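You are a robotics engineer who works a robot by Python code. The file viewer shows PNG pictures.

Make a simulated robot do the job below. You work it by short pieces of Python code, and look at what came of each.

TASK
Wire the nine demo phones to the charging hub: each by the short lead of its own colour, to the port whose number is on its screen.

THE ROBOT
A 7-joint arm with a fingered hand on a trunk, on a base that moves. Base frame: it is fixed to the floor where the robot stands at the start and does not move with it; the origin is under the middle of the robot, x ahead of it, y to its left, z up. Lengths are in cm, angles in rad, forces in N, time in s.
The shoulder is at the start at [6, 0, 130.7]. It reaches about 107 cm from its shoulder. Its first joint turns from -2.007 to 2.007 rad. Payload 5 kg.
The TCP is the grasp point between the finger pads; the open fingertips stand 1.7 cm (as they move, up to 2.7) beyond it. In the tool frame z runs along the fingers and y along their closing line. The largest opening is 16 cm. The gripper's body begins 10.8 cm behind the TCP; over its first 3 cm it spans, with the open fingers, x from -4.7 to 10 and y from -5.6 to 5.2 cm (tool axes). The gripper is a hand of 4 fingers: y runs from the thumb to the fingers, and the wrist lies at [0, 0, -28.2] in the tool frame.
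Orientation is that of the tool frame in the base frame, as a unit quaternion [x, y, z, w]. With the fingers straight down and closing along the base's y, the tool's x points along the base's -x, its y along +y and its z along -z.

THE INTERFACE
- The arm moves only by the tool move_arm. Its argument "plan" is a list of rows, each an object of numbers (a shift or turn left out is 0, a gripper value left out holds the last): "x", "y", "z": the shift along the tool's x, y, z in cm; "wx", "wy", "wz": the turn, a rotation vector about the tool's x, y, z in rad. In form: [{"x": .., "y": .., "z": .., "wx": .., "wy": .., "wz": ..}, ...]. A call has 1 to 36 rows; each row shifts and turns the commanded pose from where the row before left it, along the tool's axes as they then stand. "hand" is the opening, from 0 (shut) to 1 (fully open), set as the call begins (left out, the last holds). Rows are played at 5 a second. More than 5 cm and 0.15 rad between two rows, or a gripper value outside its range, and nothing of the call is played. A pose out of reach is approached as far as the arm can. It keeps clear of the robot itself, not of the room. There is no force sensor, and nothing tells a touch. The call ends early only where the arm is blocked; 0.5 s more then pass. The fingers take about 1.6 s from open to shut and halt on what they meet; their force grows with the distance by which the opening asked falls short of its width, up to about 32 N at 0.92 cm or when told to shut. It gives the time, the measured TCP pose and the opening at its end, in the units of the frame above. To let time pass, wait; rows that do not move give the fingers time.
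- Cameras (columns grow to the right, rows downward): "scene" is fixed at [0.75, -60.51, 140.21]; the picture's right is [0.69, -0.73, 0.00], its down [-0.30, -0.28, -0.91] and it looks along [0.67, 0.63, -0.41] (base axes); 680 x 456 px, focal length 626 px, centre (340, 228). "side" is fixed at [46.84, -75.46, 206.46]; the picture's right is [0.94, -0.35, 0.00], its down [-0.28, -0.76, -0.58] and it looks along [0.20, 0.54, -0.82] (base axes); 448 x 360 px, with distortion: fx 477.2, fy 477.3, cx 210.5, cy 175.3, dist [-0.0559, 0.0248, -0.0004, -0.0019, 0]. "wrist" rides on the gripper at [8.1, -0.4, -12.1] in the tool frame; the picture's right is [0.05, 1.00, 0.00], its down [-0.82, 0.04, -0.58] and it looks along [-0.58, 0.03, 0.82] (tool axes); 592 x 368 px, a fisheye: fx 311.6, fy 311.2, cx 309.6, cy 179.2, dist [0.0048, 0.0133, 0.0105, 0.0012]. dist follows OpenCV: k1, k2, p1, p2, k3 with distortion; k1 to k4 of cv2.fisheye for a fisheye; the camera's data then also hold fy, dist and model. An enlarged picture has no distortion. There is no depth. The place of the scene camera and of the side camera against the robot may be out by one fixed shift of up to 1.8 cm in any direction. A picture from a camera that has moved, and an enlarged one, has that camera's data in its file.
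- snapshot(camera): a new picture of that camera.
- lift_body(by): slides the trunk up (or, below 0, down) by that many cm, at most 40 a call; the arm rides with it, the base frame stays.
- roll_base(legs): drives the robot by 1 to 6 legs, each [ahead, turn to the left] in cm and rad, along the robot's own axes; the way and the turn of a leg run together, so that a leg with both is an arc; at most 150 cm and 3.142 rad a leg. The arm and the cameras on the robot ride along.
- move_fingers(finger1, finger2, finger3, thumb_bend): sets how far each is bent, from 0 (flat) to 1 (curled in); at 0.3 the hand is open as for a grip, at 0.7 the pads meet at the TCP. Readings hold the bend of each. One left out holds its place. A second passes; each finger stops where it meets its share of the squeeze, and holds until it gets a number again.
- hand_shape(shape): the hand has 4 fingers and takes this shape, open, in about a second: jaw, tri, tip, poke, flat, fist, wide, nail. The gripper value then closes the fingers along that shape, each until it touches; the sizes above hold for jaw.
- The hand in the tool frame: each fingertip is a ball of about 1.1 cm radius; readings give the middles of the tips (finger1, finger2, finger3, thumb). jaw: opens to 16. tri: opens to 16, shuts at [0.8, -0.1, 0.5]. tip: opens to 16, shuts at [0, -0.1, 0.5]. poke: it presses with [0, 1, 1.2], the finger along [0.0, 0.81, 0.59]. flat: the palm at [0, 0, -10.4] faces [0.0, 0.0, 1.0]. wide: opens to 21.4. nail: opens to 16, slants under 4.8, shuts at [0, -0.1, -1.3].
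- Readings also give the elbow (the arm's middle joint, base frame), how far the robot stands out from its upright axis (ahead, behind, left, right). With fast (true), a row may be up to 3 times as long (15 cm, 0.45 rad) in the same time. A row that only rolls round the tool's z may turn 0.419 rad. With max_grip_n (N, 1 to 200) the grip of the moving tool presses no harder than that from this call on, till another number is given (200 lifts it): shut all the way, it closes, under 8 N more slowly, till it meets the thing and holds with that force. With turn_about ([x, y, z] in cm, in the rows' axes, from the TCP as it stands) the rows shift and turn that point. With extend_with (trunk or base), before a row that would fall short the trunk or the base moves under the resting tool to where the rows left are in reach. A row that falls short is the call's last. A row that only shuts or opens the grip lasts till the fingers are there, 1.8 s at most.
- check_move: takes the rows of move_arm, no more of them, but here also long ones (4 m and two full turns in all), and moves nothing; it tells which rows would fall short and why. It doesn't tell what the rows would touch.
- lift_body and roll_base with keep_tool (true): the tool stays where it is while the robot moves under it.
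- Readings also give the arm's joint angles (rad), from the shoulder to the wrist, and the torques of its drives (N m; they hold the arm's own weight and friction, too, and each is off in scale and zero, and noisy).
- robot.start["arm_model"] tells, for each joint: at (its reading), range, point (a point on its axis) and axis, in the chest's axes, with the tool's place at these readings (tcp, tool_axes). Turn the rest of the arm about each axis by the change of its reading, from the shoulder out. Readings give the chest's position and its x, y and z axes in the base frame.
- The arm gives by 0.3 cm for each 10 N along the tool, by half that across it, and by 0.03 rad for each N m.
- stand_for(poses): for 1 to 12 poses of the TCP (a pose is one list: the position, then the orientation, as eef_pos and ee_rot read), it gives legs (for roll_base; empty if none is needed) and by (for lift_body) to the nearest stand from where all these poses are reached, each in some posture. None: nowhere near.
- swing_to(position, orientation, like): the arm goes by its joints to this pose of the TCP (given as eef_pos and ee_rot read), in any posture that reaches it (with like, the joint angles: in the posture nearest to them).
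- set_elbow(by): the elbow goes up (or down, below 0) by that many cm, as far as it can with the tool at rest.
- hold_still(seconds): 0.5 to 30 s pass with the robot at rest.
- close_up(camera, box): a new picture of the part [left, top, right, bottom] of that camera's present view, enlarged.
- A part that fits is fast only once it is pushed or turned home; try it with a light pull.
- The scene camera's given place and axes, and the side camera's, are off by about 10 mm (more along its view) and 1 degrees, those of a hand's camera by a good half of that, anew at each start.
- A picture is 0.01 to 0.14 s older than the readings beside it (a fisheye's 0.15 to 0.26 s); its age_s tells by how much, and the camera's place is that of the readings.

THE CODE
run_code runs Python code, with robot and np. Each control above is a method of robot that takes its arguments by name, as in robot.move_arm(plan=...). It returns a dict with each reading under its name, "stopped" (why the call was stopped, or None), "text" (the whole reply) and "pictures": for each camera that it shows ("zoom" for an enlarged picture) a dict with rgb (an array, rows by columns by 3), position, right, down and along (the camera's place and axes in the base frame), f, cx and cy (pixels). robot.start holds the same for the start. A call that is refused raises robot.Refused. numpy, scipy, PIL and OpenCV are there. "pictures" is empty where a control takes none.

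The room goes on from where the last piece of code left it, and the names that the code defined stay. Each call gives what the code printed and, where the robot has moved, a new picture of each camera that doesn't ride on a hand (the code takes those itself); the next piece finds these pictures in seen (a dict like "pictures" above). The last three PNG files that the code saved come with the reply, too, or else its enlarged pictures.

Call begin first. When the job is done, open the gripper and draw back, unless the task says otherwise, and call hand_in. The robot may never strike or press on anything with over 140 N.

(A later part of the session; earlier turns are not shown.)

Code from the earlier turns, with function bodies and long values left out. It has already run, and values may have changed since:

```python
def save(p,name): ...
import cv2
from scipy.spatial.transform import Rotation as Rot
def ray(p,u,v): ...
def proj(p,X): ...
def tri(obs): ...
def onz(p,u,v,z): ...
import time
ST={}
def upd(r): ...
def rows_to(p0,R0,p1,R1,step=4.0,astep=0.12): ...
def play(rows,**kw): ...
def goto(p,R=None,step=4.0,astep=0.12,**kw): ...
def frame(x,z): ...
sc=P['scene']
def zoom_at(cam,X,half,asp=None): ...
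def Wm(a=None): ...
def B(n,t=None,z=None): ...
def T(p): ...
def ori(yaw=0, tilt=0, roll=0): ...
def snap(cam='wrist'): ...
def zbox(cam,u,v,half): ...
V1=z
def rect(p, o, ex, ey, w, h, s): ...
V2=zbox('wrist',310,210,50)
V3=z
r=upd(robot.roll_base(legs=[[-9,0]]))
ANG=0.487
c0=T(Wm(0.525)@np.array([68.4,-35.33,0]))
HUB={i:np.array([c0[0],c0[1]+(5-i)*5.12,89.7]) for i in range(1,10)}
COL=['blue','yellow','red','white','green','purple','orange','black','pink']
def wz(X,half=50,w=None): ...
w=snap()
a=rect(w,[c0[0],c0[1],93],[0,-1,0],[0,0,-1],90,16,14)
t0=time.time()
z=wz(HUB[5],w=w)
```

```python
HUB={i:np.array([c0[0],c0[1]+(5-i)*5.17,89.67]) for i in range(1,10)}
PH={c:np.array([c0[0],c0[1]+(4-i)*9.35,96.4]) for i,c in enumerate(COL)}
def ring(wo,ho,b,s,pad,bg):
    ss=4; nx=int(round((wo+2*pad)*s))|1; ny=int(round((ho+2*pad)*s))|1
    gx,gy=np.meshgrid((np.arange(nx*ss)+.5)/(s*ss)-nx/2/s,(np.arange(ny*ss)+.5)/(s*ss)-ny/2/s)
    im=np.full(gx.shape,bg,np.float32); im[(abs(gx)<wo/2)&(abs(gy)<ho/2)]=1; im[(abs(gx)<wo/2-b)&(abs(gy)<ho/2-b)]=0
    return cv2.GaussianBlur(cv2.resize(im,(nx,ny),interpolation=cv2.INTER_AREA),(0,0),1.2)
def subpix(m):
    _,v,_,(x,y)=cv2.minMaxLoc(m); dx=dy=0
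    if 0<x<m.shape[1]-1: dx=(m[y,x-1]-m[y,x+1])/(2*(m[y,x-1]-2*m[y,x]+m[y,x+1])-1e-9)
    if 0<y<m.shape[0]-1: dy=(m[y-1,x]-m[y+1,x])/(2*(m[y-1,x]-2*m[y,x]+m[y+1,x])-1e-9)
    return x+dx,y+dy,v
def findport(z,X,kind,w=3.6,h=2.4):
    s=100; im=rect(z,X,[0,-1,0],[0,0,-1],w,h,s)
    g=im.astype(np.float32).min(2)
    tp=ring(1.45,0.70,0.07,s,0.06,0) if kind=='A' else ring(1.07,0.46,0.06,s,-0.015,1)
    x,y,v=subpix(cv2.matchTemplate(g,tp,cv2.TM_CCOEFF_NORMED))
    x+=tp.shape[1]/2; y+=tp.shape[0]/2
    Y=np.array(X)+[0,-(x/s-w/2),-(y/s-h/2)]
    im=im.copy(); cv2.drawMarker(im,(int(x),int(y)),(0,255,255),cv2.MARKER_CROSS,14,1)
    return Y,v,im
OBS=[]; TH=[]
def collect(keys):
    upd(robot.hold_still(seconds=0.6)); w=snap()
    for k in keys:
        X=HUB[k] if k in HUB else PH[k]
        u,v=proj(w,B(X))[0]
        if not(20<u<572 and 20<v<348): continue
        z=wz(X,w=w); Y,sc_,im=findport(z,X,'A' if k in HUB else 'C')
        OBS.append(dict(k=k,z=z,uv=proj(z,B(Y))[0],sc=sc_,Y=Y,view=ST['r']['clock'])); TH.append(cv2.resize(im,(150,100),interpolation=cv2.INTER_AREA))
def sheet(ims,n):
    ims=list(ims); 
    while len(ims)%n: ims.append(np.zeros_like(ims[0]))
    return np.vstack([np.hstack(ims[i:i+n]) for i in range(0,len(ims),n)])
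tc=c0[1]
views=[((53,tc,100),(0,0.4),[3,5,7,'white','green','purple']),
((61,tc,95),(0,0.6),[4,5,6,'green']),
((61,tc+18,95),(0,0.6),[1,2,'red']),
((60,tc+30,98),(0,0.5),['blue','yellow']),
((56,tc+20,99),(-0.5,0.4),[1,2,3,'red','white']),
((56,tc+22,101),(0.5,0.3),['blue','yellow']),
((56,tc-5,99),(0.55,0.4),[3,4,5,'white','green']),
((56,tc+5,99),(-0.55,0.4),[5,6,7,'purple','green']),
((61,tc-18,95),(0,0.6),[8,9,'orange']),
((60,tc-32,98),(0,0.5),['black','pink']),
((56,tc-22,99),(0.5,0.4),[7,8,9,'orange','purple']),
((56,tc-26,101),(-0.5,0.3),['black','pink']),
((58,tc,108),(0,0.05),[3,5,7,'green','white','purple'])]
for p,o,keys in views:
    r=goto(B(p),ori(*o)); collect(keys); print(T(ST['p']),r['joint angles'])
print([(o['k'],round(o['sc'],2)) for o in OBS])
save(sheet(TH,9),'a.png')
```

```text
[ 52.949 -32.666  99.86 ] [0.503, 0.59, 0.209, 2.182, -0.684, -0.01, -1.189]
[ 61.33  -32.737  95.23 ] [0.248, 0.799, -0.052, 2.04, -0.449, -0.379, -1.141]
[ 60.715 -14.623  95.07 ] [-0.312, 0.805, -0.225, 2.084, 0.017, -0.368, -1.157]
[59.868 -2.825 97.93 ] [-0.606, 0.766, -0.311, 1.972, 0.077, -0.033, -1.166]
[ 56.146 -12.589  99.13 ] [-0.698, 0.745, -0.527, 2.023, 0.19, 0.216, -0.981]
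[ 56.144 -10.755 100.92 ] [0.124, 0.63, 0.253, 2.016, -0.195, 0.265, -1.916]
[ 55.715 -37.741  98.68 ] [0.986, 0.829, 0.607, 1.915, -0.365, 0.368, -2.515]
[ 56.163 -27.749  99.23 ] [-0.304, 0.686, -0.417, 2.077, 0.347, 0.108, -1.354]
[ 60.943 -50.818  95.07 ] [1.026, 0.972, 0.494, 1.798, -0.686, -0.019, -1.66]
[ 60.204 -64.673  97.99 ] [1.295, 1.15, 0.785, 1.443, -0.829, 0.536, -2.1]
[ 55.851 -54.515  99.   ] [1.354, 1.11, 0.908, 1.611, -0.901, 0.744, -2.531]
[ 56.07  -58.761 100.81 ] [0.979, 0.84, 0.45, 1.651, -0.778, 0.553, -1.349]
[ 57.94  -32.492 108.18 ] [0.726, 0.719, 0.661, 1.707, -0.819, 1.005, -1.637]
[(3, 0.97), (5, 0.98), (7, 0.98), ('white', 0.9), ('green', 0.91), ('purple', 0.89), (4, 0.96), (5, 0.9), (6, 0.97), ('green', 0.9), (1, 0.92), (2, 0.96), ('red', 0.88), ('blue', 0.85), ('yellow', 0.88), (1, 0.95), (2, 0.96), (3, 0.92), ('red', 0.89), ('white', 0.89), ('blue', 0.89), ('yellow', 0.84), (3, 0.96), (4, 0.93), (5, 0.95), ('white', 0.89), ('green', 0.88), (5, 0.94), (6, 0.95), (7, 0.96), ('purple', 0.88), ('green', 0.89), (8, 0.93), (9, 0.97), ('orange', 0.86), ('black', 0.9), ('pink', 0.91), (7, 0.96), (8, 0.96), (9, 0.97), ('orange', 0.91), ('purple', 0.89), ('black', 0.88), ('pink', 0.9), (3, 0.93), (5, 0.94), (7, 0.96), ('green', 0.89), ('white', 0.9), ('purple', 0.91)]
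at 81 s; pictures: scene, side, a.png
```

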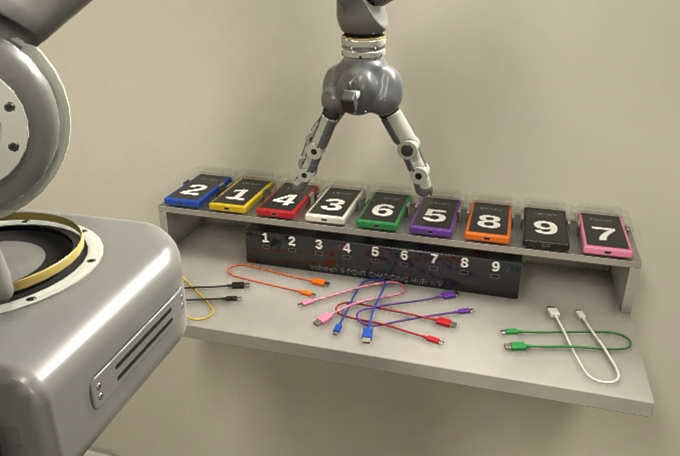

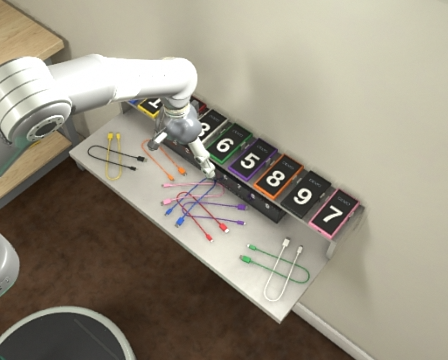

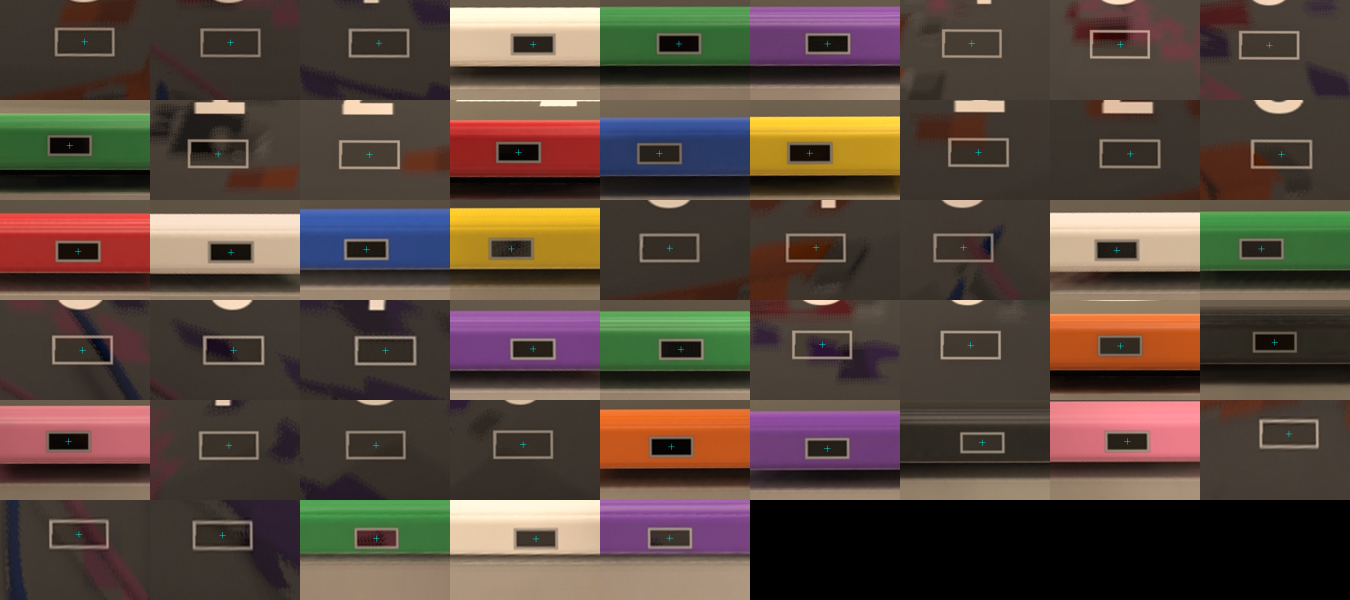

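```python
from scipy.optimize import least_squares
def corr(z,cal,Rt=None):
    Rt=z['Rt'] if Rt is None else Rt
    D=Rt@Rot.from_rotvec(cal[3:6]).as_matrix()@Rt.T
    q=dict(z); q['position']=np.array(z['position'])+Rt@cal[:3]
    for k in('right','down','along'): q[k]=D@np.array(z[k])
    return q
def model(g,k):
    a,n,t,zh,ph,n2,t2,zp,pp=g
    if k in HUB: X=[n,t+(5-k)*ph,zh]
    else: X=[n2,t2+(4-COL.index(k))*pp,zp]
    return Wm(a)@np.array(X)
vs=sorted(set(o['view'] for o in OBS))
def res(x,pv=False):
    out=[]
    for o in OBS:
        q=corr(o['z'],x[:6]); X=model(x[6:15],o['k'])
        if pv:
            j=15+6*vs.index(o['view']); d=x[j:j+6]; D=Rot.from_rotvec(d[3:]).as_matrix()
            q['position']=o['z']['pt']+d[:3]+D@(q['position']-o['z']['pt'])
            for k in('right','down','along'): q[k]=D@q[k]
        out+=list((proj(q,X)[0]-o['uv'])/q['f']*np.linalg.norm(X-q['position']))
    out+=list(x[:3]*0.02)+list(x[3:6]*1)
    if pv: out+=list((x[15:].reshape(-1,6)*np.array([.01/.04]*3+[.01/.002]*3)).ravel())
    return np.array(out)
x0=np.r_[np.zeros(6),ANG,c0[0],c0[1],89.67,5.17,c0[0],c0[1],96.4,9.35]
s1=least_squares(res,x0); print(s1.x,np.sqrt(np.mean(s1.fun[:2*len(OBS)]**2)))
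for o,e in zip(OBS,s1.fun[:2*len(OBS)].reshape(-1,2)): print(vs.index(o['view']),o['k'],e,end=' | ')
s2=least_squares(res,np.r_[s1.x,np.zeros(6*len(vs))],args=(True,)); print(); print(s2.x[:15],np.sqrt(np.mean(s2.fun[:2*len(OBS)]**2))); print(s2.x[15:].reshape(-1,6)*[1,1,1,100,100,100])
cov=np.linalg.inv(s2.jac.T@s2.jac)*0.01**2; print(np.sqrt(np.diag(cov))[:15])
```

```text
[  0.666  -0.596   0.352  -0.014   0.002  -0.016   0.495  69.152 -33.206  88.939   5.192  69.176 -33.202  95.713   9.383] 0.05292631280003805
0 3 [ 0.065 -0.085] | 0 5 [ 0.075 -0.071] | 0 7 [ 0.064 -0.076] | 0 white [ 0.084 -0.079] | 0 green [ 0.086 -0.073] | 0 purple [ 0.094 -0.058] | 1 4 [ 0.058 -0.078] | 1 5 [ 0.042 -0.078] | 1 6 [ 0.023 -0.078] | 1 green [ 0.055 -0.049] | 2 1 [0.077 0.075] | 2 2 [0.078 0.078] | 2 red [0.086 0.091] | 3 blue [-0.107  0.06 ] | 3 yellow [-0.12   0.045] | 4 1 [-0.059  0.035] | 4 2 [-0.038  0.05 ] | 4 3 [-0.044  0.053] | 4 red [-0.025  0.021] | 4 white [-0.012  0.055] | 5 blue [ 0.068 -0.054] | 5 yellow [ 0.051 -0.074] | 6 3 [-0.076  0.008] | 6 4 [-0.084 -0.014] | 6 5 [-0.09  -0.034] | 6 white [-0.082  0.029] | 6 green [-0.099 -0.008] | 7 5 [-0.024  0.037] | 7 6 [-0.022  0.036] | 7 7 [-0.027  0.039] | 7 purple [0.004 0.034] | 7 green [0.006 0.024] | 8 8 [-0.029  0.003] | 8 9 [-0.021 -0.009] | 8 orange [-0.015 -0.019] | 9 black [-0.056 -0.028] | 9 pink [-0.051 -0.042] | 10 7 [-0.002  0.067] | 10 8 [0.013 0.046] | 10 9 [0.02  0.022] | 10 orange [0.007 0.033] | 10 purple [-0.008  0.072] | 11 black [-0.009  0.009] | 11 pink [-0.018  0.007] | 12 3 [ 0.002 -0.016] | 12 5 [-0.003 -0.007] | 12 7 [-0.022  0.015] | 12 green [ 0.029 -0.002] | 12 white [ 0.034 -0.019] | 12 purple [0.01  0.016] | 
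[  0.766  -0.385   0.446  -0.012  -0.001  -0.013   0.494  69.221 -33.008  88.878   5.194  69.222 -33.012  95.653   9.387] 0.0030169363453012863
[[-0.038  0.059 -0.048 -0.126  0.179  0.205]
 [-0.067 -0.002 -0.022 -0.119  0.118  0.105]
 [-0.015  0.069  0.074  0.103 -0.131  0.167]
 [ 0.051 -0.067  0.053  0.063 -0.116 -0.21 ]
 [ 0.021 -0.005 -0.008 -0.094 -0.08   0.105]
 [-0.027 -0.002 -0.02  -0.029  0.096  0.091]
 [ 0.048 -0.063  0.02   0.063 -0.003 -0.135]
 [ 0.008  0.009 -0.005 -0.003  0.045  0.014]
 [ 0.031 -0.01  -0.015  0.048 -0.007 -0.068]
 [ 0.016 -0.05  -0.026 -0.019  0.067 -0.15 ]
 [ 0.015  0.051  0.01   0.217  0.024 -0.102]
 [-0.019 -0.011 -0.015  0.02   0.101 -0.101]
 [-0.025  0.022  0.002 -0.037 -0.09   0.195]]
[0.062 0.083 0.102 0.001 0.002 0.001 0.001 0.049 0.074 0.096 0.004 0.045 0.076 0.096 0.006]
at 81 s; pictures: none, as the robot has not moved
```

```python
CAL=s2.x[:6].copy(); G=s2.x[6:15].copy(); ANG=G[0]; W=Wm()
HUB={k:T(model(G,k)) for k in range(1,10)}; PH={c:T(model(G,c)) for c in COL}
NF=69.22; tc=HUB[5][1]
def snap(cam='wrist'):
    p=robot.snapshot(camera=cam)['pictures'][cam]
    if cam=='wrist':
        p['Rt']=ST['R'].copy(); p['pt']=ST['p'].copy(); p=corr(p,CAL)
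    return p
def wz(X,half=50,w=None):
    w=snap() if w is None else w
    u,v=proj(w,B(X))[0]
    z=zbox('wrist',u,v,half); z['Rt']=ST['R'].copy(); z['pt']=ST['p'].copy(); return corr(z,CAL)
def grid(im,o,ex,ey,w,h,s,stepcm=1,lab=(1,0)):
    im=im.copy(); o=np.array(o,float)
    ia=int(np.argmax(np.abs(ex))); ib=int(np.argmax(np.abs(ey))); sa=np.sign(ex[ia]); sb=np.sign(ey[ib])
    for v in np.arange(np.ceil((o[ia]-w/2)/stepcm)*stepcm,o[ia]+w/2,stepcm):
        x=int(round(((v-o[ia])*sa+w/2)*s)); cv2.line(im,(x,0),(x,8),(0,255,255),1); cv2.putText(im,'%g'%round(v,2),(x-12,20),0,0.35,(0,255,255),1)
    for v in np.arange(np.ceil((o[ib]-h/2)/stepcm)*stepcm,o[ib]+h/2,stepcm):
        y=int(round(((v-o[ib])*sb+h/2)*s)); cv2.line(im,(0,y),(8,y),(0,255,255),1); cv2.putText(im,'%g'%round(v,2),(10,y+4),0,0.35,(0,255,255),1)
    return im
def front(p,o,w,h,s,st=1): return grid(rect(p,o,[0,-1,0],[0,0,-1],w,h,s),o,[0,-1,0],[0,0,-1],w,h,s,st)
def top(p,o,w,h,s,st=1): return grid(rect(p,o,[0,-1,0],[-1,0,0],w,h,s),o,[0,-1,0],[-1,0,0],w,h,s,st)
def still(t=0.5): return upd(robot.hold_still(seconds=t))
goto(B(58,tc-20,96),ori(0,0.55)); still()
z=wz([NF,tc-22,90.5],100); save(front(z,[NF,tc-22,90.5],14,14,50),'a.png')
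goto(B(57,tc,106),ori(0,-0.45)); still(); print(ST['r']['joint angles'])
z=wz([58,tc,85.5],170); save(top(z,[58,tc-2,85.4],36,28,28,2),'b.png'); TOPC=z
save(snap(),'c.png')
```

```text
[0.459, 1.028, 0.473, 1.161, -0.998, 1.819, -2.075]
at 86 s; pictures: scene, side, a.png, b.png, c.png
```

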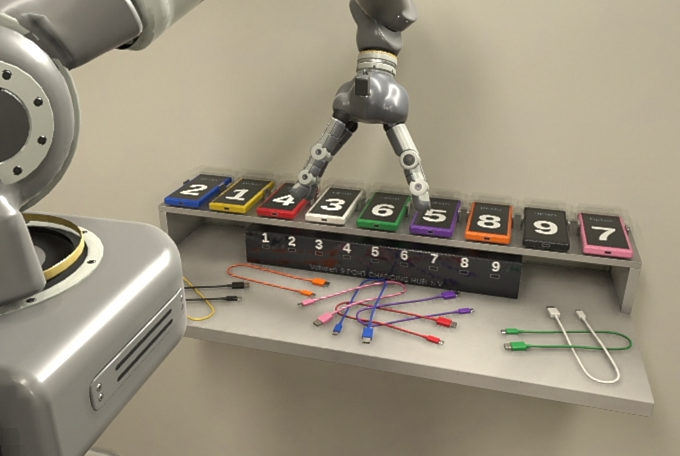

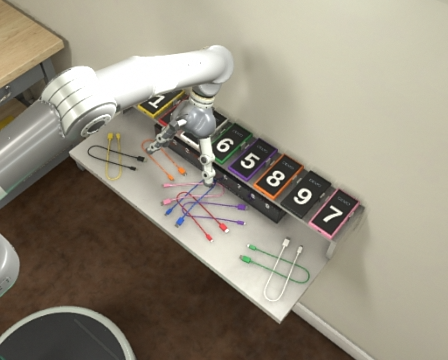

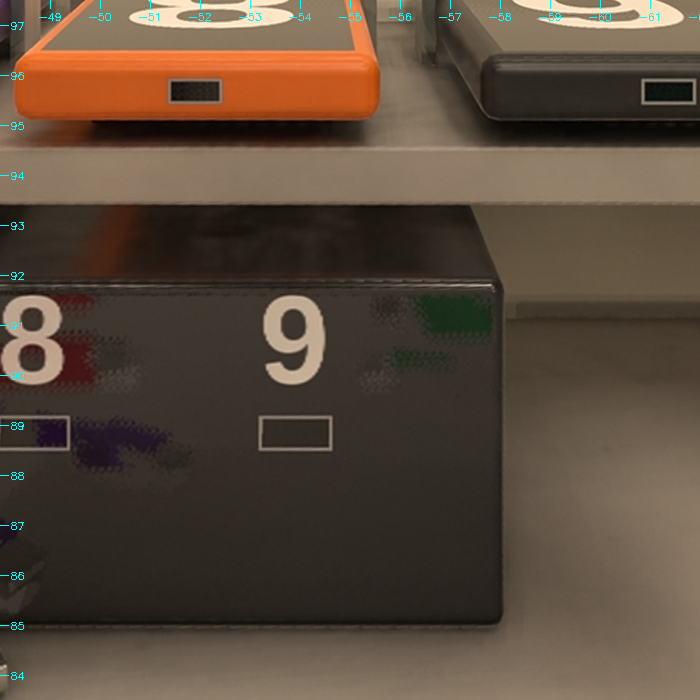

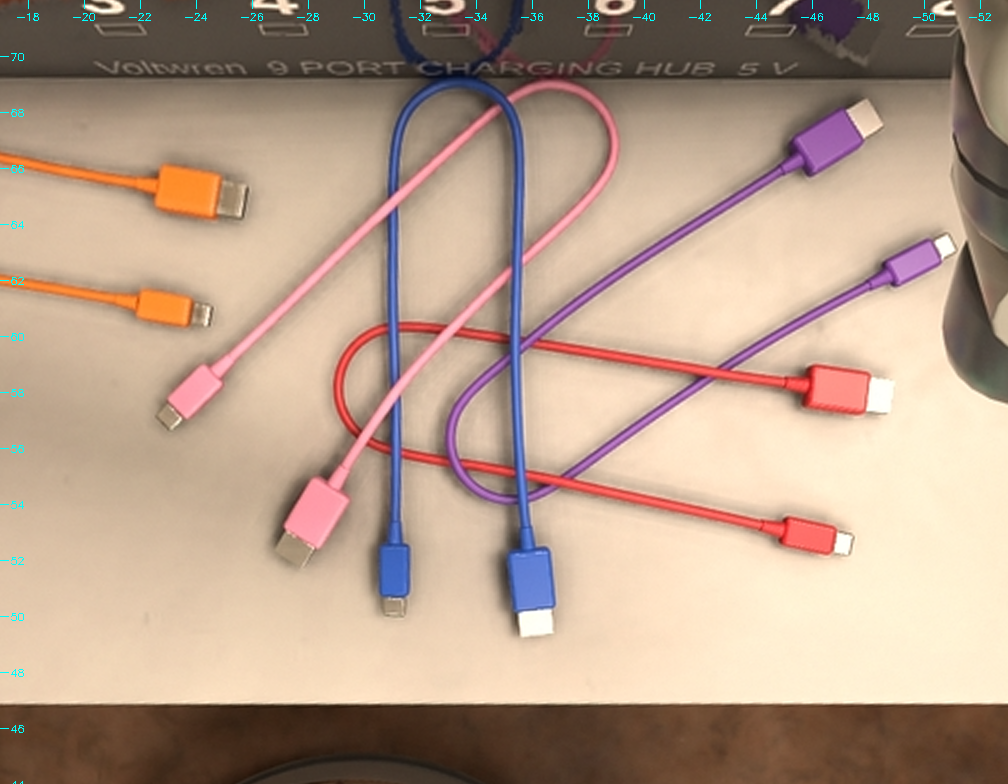

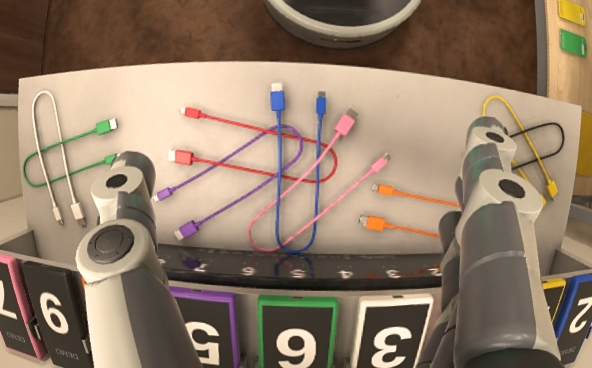

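```python
ZT=85.0
goto(B(57,-64,106),ori(0,-0.35)); still(); print(ST['r']['joint angles'],ST['r']['stopped'])
z=wz([58,-63,85.5],150); a=top(z,[58,-64,85.35],28,26,24,2); TOPR=z
goto(B(57,-4,106),ori(0,-0.35)); still(); print(ST['r']['joint angles'])
z=wz([58,-5,85.5],170); b=top(z,[58,-5,85.35],34,26,24,2); TOPL=z
save(np.hstack([b,a]),'a.png')
goto(B(52,-34,99),ori(0,0.2)); goto(B(50,-34,90),ori(0,0.5)); still()
z=wz([50.5,-33.7,85.4],62); save(np.ascontiguousarray(z['rgb'][::-1,::-1]),'b.png')
```

```text
[0.609, 1.454, 0.175, 0.182, -1.185, 2.276, -2.958] None
[0.11, 0.998, 0.586, 1.25, -0.859, 1.625, -1.555]
at 97 s; pictures: scene, side, a.png, b.png
```

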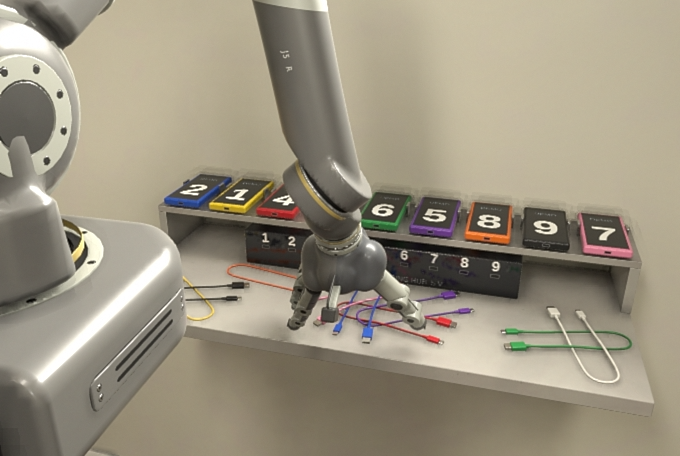

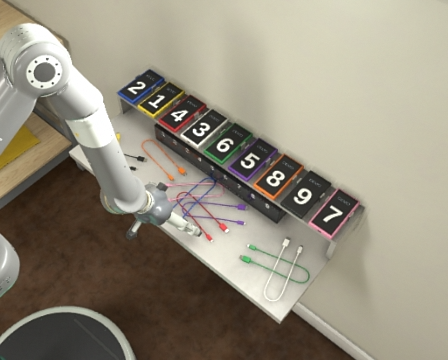

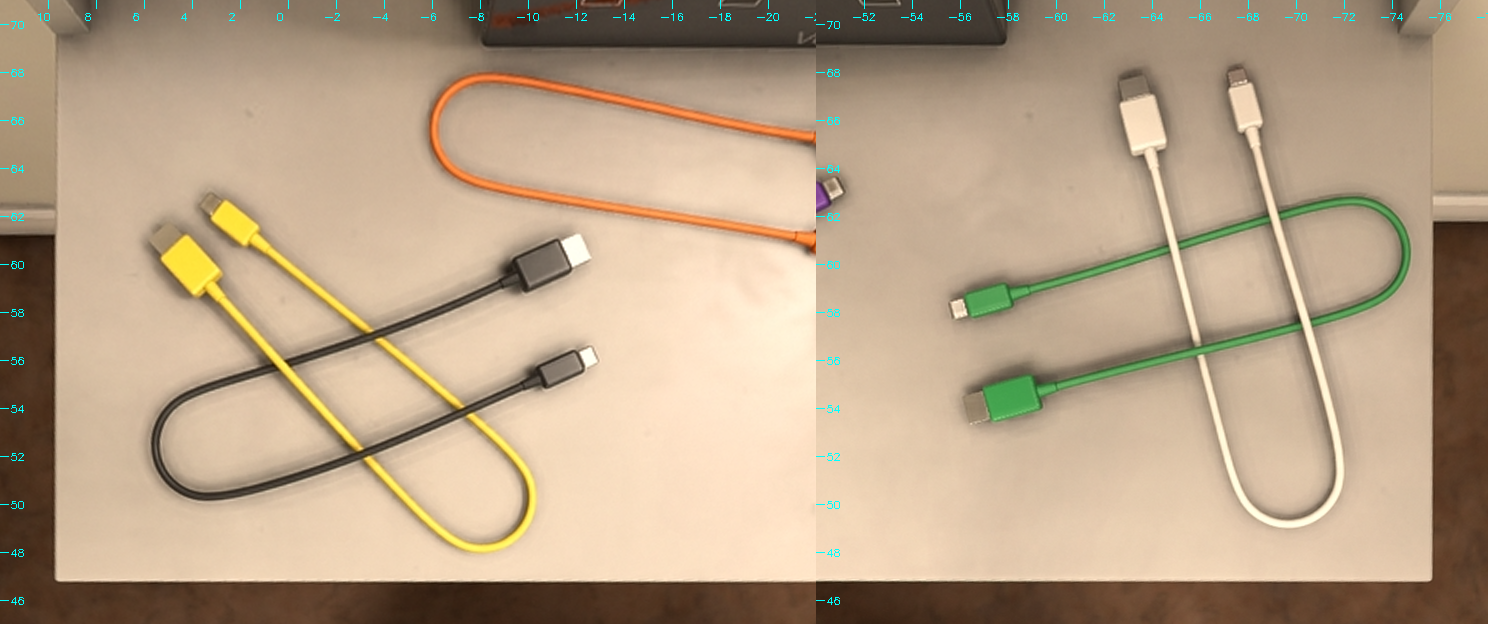

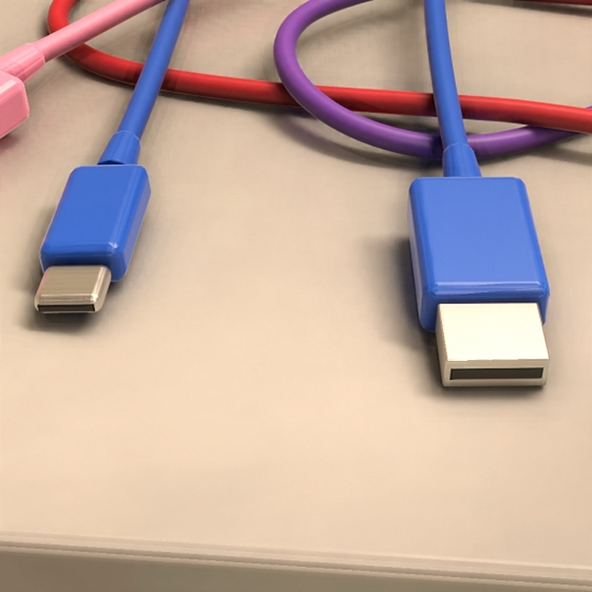

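```python
goto(B(48,-34,102),ori(0,0.2))
p=np.array([38,-29,116.]); x=sc['position']-p; x/=np.linalg.norm(x); z=np.array([0,0,-1.]); z-=x*(x@z)
r=goto(p,frame(x,z))
upd(robot.hand_shape(shape='tip')); play([{}]*5,hand=0.15)
ims=[];wi=[]
def fing(**k):
    r=upd(robot.move_fingers(**k)); return r
def pf(r=None):
    r=ST['r']; print(r['shape'],r['gripper_width'],r['bend'],r['fingertips'])
for k in [dict(finger1=0,finger3=1),dict(finger1=1)]:
    fing(**k); still(); pf()
    z=zoom_at('scene',ST['p']-ST['R'][:,2]*4+ST['R'][:,1]*1,140); ims.append(z['rgb']); wi.append(snap()['rgb'][::-1,::-1])
for b in (0.55,0.6,0.65,0.69):
    fing(finger2=b,thumb_bend=b); pf()
save(np.hstack(ims),'a.png'); save(np.hstack(wi),'b.png')
```

```text
fingers 13.96 [0.0, 0.64, 0.53, 0.64] [[3.03, 12.61, -1.5], [-0.05, 2.23, 0.67], [-2.96, 4.08, 1.6], [0.02, -2.49, 0.43]]
fingers 5.84 [0.53, 0.64, 0.84, 0.64] [[2.97, 4.16, 1.58], [-0.05, 2.23, 0.67], [-3.03, -1.99, -1.4], [0.02, -2.49, 0.43]]
fingers 2.65 [0.82, 0.55, 0.93, 0.55] [[2.97, -1.69, -0.87], [-0.04, 4.05, 0.71], [-2.97, -2.7, -3.48], [-0.02, -4.23, 0.48]]
fingers 2.98 [0.9, 0.6, 1.0, 0.42] [[3.0, -2.59, -2.93], [0.02, 3.18, 0.7], [-3.04, -2.5, -5.28], [0.03, -3.23, 0.27]]
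fingers 4.05 [0.99, 0.65, 1.0, 0.66] [[2.99, -2.61, -4.94], [-0.01, 2.15, 0.65], [-3.04, -2.5, -5.28], [-0.01, -1.33, -0.45]]
fingers 4.42 [1.0, 0.69, 1.0, 0.71] [[2.94, -2.48, -5.26], [-0.03, 1.28, 0.76], [-3.04, -2.5, -5.28], [0.01, -0.52, -0.44]]
at 114 s; pictures: scene, side, a.png, b.png
```

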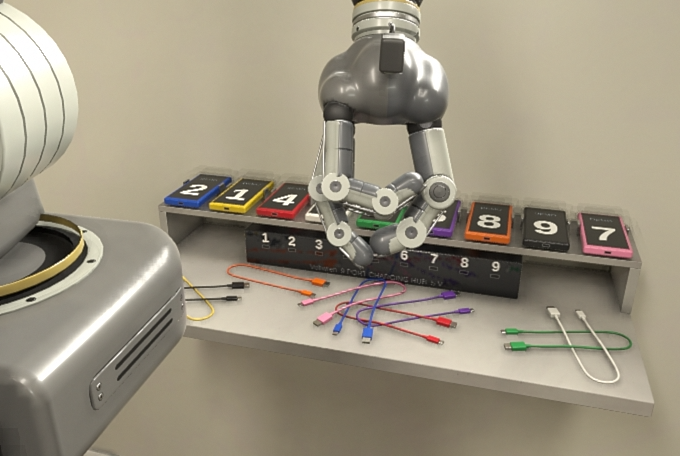

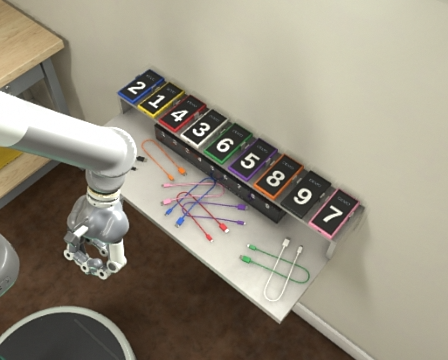

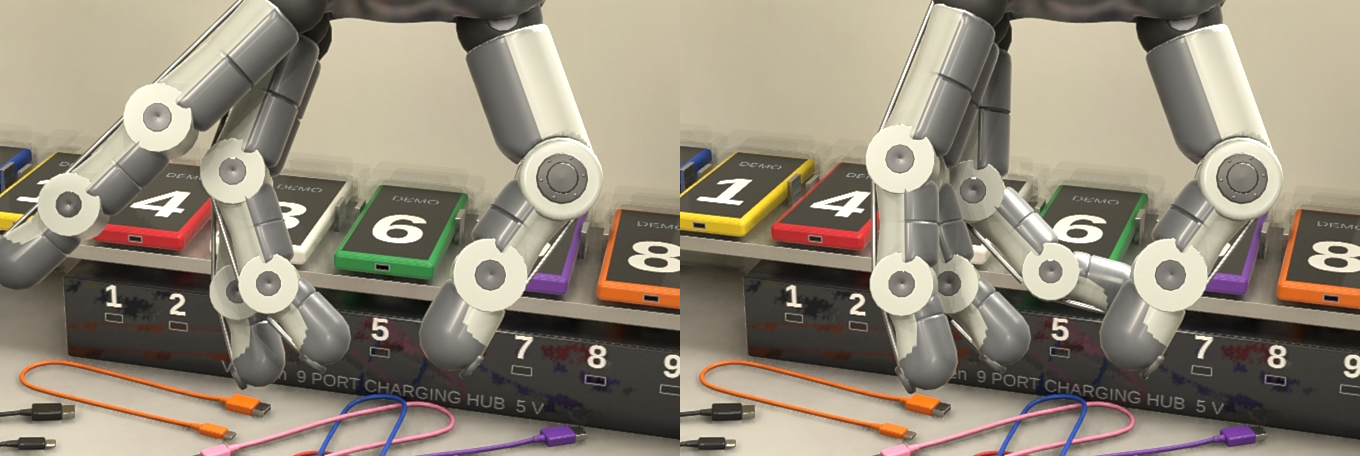

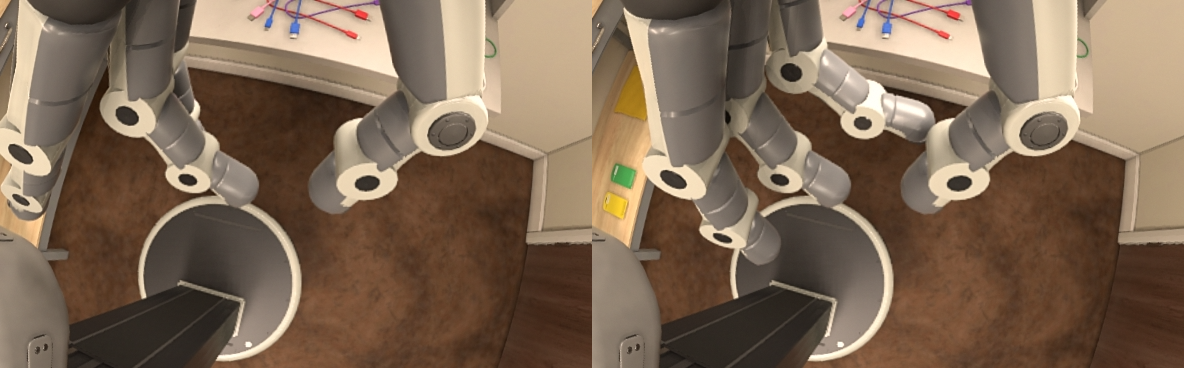

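```python
fing(finger2=0.5,thumb_bend=0.45); pf()
fing(finger1=0); pf(); still(2); pf()
for b in (0.55,0.6,0.65,0.68,0.6):
    fing(finger2=b,thumb_bend=b); pf()
    still(1); pf()
z=zoom_at('scene',ST['p']-ST['R'][:,2]*4+ST['R'][:,1]*1,140); save(z,'a.png'); save(np.ascontiguousarray(snap()['rgb'][::-1,::-1]),'b.png')
```

```text
fingers 5.02 [1.0, 0.51, 1.0, 0.41] [[2.94, -2.48, -5.26], [0.01, 4.81, 0.75], [-3.04, -2.5, -5.28], [-0.01, -5.07, -0.15]]
fingers 4.98 [0.77, 0.5, 1.0, 0.41] [[2.97, 0.43, -1.58], [0.0, 5.11, 0.61], [-3.04, -2.5, -5.28], [-0.01, -5.07, -0.15]]
fingers 13.55 [0.33, 0.5, 1.0, 0.46] [[3.03, 8.53, -0.13], [0.0, 5.11, 0.61], [-3.04, -2.5, -5.28], [0.0, -6.34, 0.41]]
fingers 14.04 [0.16, 0.55, 1.0, 0.55] [[2.99, 10.93, -0.61], [0.02, 4.16, 0.58], [-3.04, -2.5, -5.28], [-0.03, -4.36, 0.41]]
fingers 15.68 [0.02, 0.55, 1.0, 0.55] [[3.01, 12.53, -1.48], [0.02, 4.16, 0.58], [-3.04, -2.5, -5.28], [-0.03, -4.36, 0.41]]
fingers 14.86 [0.0, 0.6, 1.0, 0.6] [[3.1, 12.57, -1.61], [-0.02, 3.11, 0.5], [-3.04, -2.5, -5.28], [0.0, -3.38, 0.44]]
fingers 14.86 [0.0, 0.6, 1.0, 0.6] [[3.1, 12.57, -1.61], [-0.02, 3.11, 0.5], [-3.04, -2.5, -5.28], [0.0, -3.38, 0.44]]
fingers 13.87 [0.0, 0.65, 1.0, 0.65] [[3.1, 12.57, -1.61], [-0.08, 2.07, 0.57], [-3.04, -2.5, -5.28], [0.05, -2.29, 0.45]]
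fingers 13.87 [0.0, 0.65, 1.0, 0.65] [[3.1, 12.57, -1.61], [-0.08, 2.07, 0.57], [-3.04, -2.5, -5.28], [0.05, -2.29, 0.45]]
fingers 13.27 [0.0, 0.68, 1.0, 0.68] [[3.1, 12.57, -1.61], [0.0, 1.48, 0.57], [-3.04, -2.5, -5.28], [0.0, -1.73, 0.36]]
fingers 13.26 [0.0, 0.68, 1.0, 0.68] [[3.1, 12.57, -1.61], [0.0, 1.48, 0.57], [-3.04, -2.5, -5.28], [0.0, -1.73, 0.36]]
fingers 14.82 [0.0, 0.6, 1.0, 0.6] [[3.1, 12.57, -1.61], [-0.04, 3.0, 0.6], [-3.04, -2.5, -5.28], [-0.02, -3.28, 0.43]]
fingers 14.83 [0.0, 0.6, 1.0, 0.6] [[3.1, 12.57, -1.61], [-0.04, 3.0, 0.6], [-3.04, -2.5, -5.28], [-0.02, -3.28, 0.43]]
at 129 s; pictures: scene, side, a.png, b.png
```

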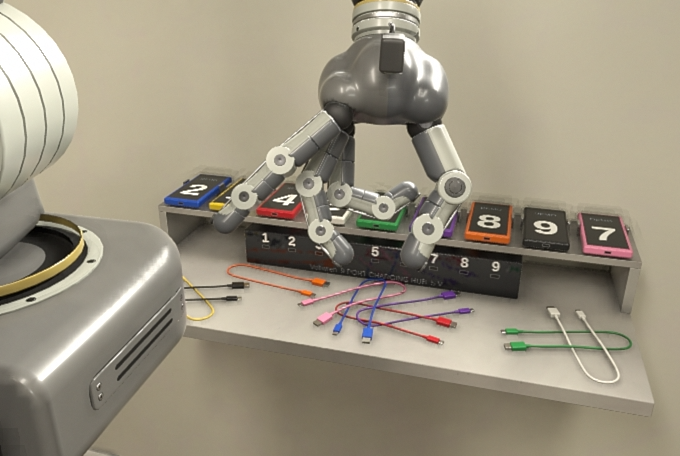

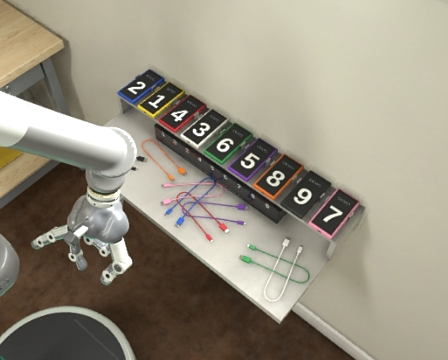

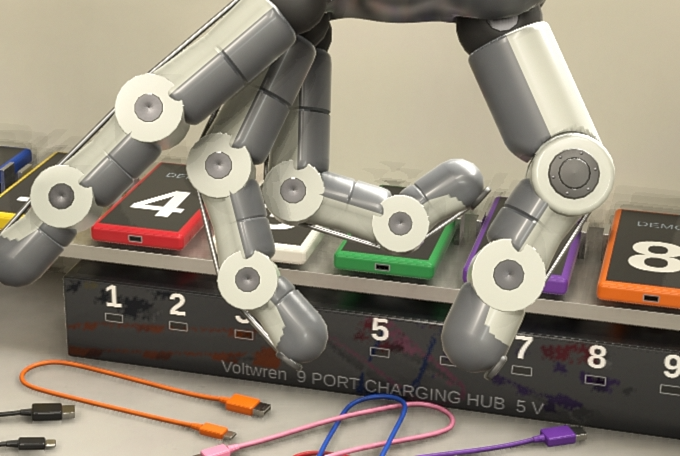

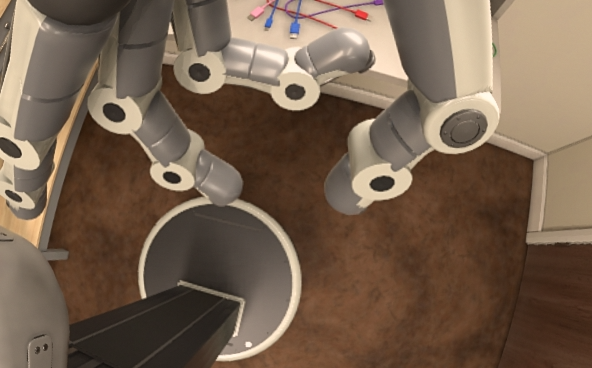

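```python
PZ=np.array([0,-0.1,0.5])   # pinch centre in tool frame
def pinch(): return T(ST['p']+ST['R']@PZ)
def gop(X,R=None,**kw):
    R=ST['R'] if R is None else R
    return goto(B(X)-R@PZ,R,**kw)
def up180(z): return np.ascontiguousarray(z['rgb'][::-1,::-1])
def ypr(R=None):
    R=ST['R'] if R is None else R
    M=W.T@R@np.array([[-1,0,0],[0,1,0],[0,0,-1.]]); a=Rot.from_matrix(M).as_euler('ZXY'); return np.array([a[0],-a[2],a[1]])
def info(): 
    r=ST['r']; print('pinch',pinch(),'yaw,tilt,roll',ypr(),'j',r['joint angles'],'t',r['clock'])
gop([55,-55,104],ori(0,0.3)); fing(finger2=0.62,thumb_bend=0.62)
gop([62.5,-64.2,91],ori(0.2,0.3)); still(); info()
zA=wz([66,-64.5,85.4],60); save(up180(zA),'a.png'); save(top(zA,[66,-65.5,85.7],9,7,80,1),'b.png')
save(up180(snap()),'c.png')
```

```text
pinch [ 62.54  -64.37   91.192] yaw,tilt,roll [0.198 0.299 0.001] j [1.091, 1.33, 0.731, 1.087, -0.899, 0.881, -2.419] t 134.1
at 134 s; pictures: scene, side, a.png, b.png, c.png
```

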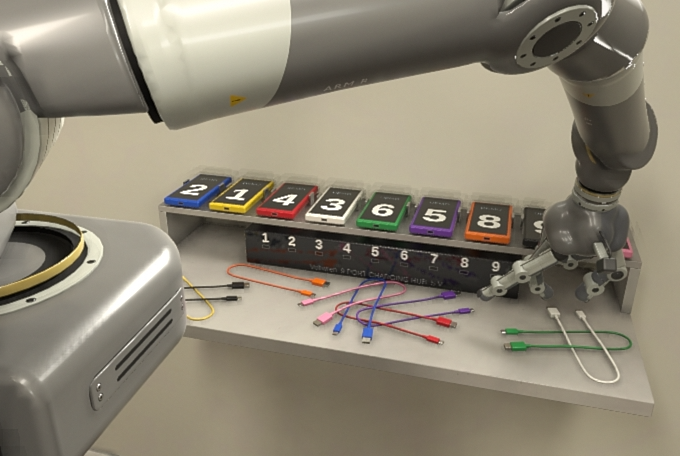

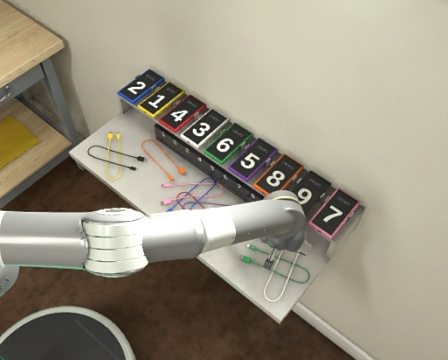

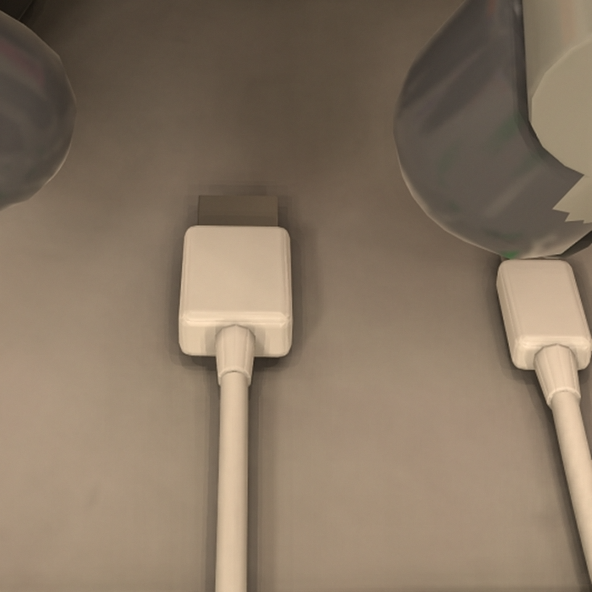

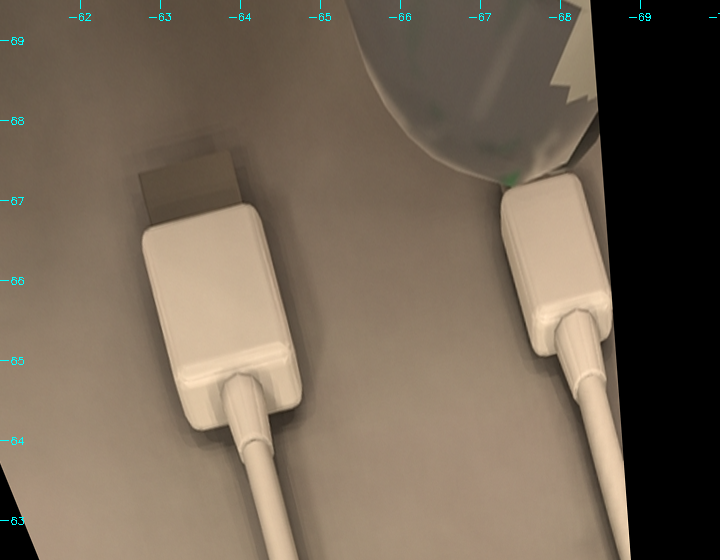

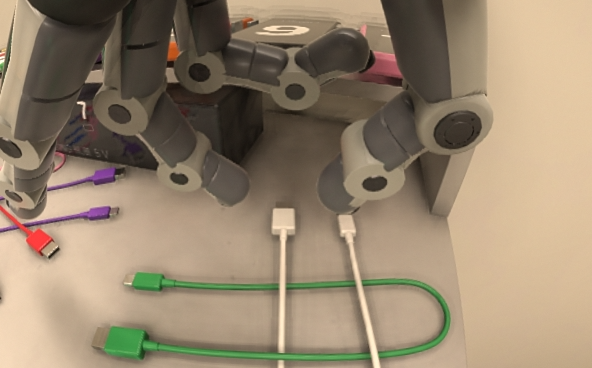

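```python
GA=[54.3,-58,85.4]; GC=[58.4,-57,85.3]
VA=[];VC=[]
for X,o in [([60,-58,92],(0.2,0.3)),([54,-57,92],(0.2,-0.1)),([56,-57,90],(1.2,0.3))]:
    gop(X,ori(*o)); still(); info(); w=snap()
    VA.append(wz(GA,50,w)); VC.append(wz(GC,50,w))
save(np.vstack([np.hstack([up180(z)[100:500,70:520] for z in VA]),np.hstack([up180(z)[100:500,70:520] for z in VC])]),'a.png')
```

```text
pinch [ 59.863 -58.065  91.813] yaw,tilt,roll [ 0.205  0.305 -0.002] j [1.133, 1.204, 0.726, 1.396, -0.944, 0.709, -2.183] t 135.4
pinch [ 53.98  -56.915  92.142] yaw,tilt,roll [ 0.198 -0.099  0.002] j [0.916, 1.154, 0.545, 1.292, -1.016, 1.138, -2.234] t 137.1
pinch [ 55.62  -56.985  90.456] yaw,tilt,roll [0.946 0.199 0.042] j [1.276, 1.485, 1.14, 1.258, -1.508, 1.328, -3.016] t 139.6
at 140 s; pictures: scene, side, a.png
```

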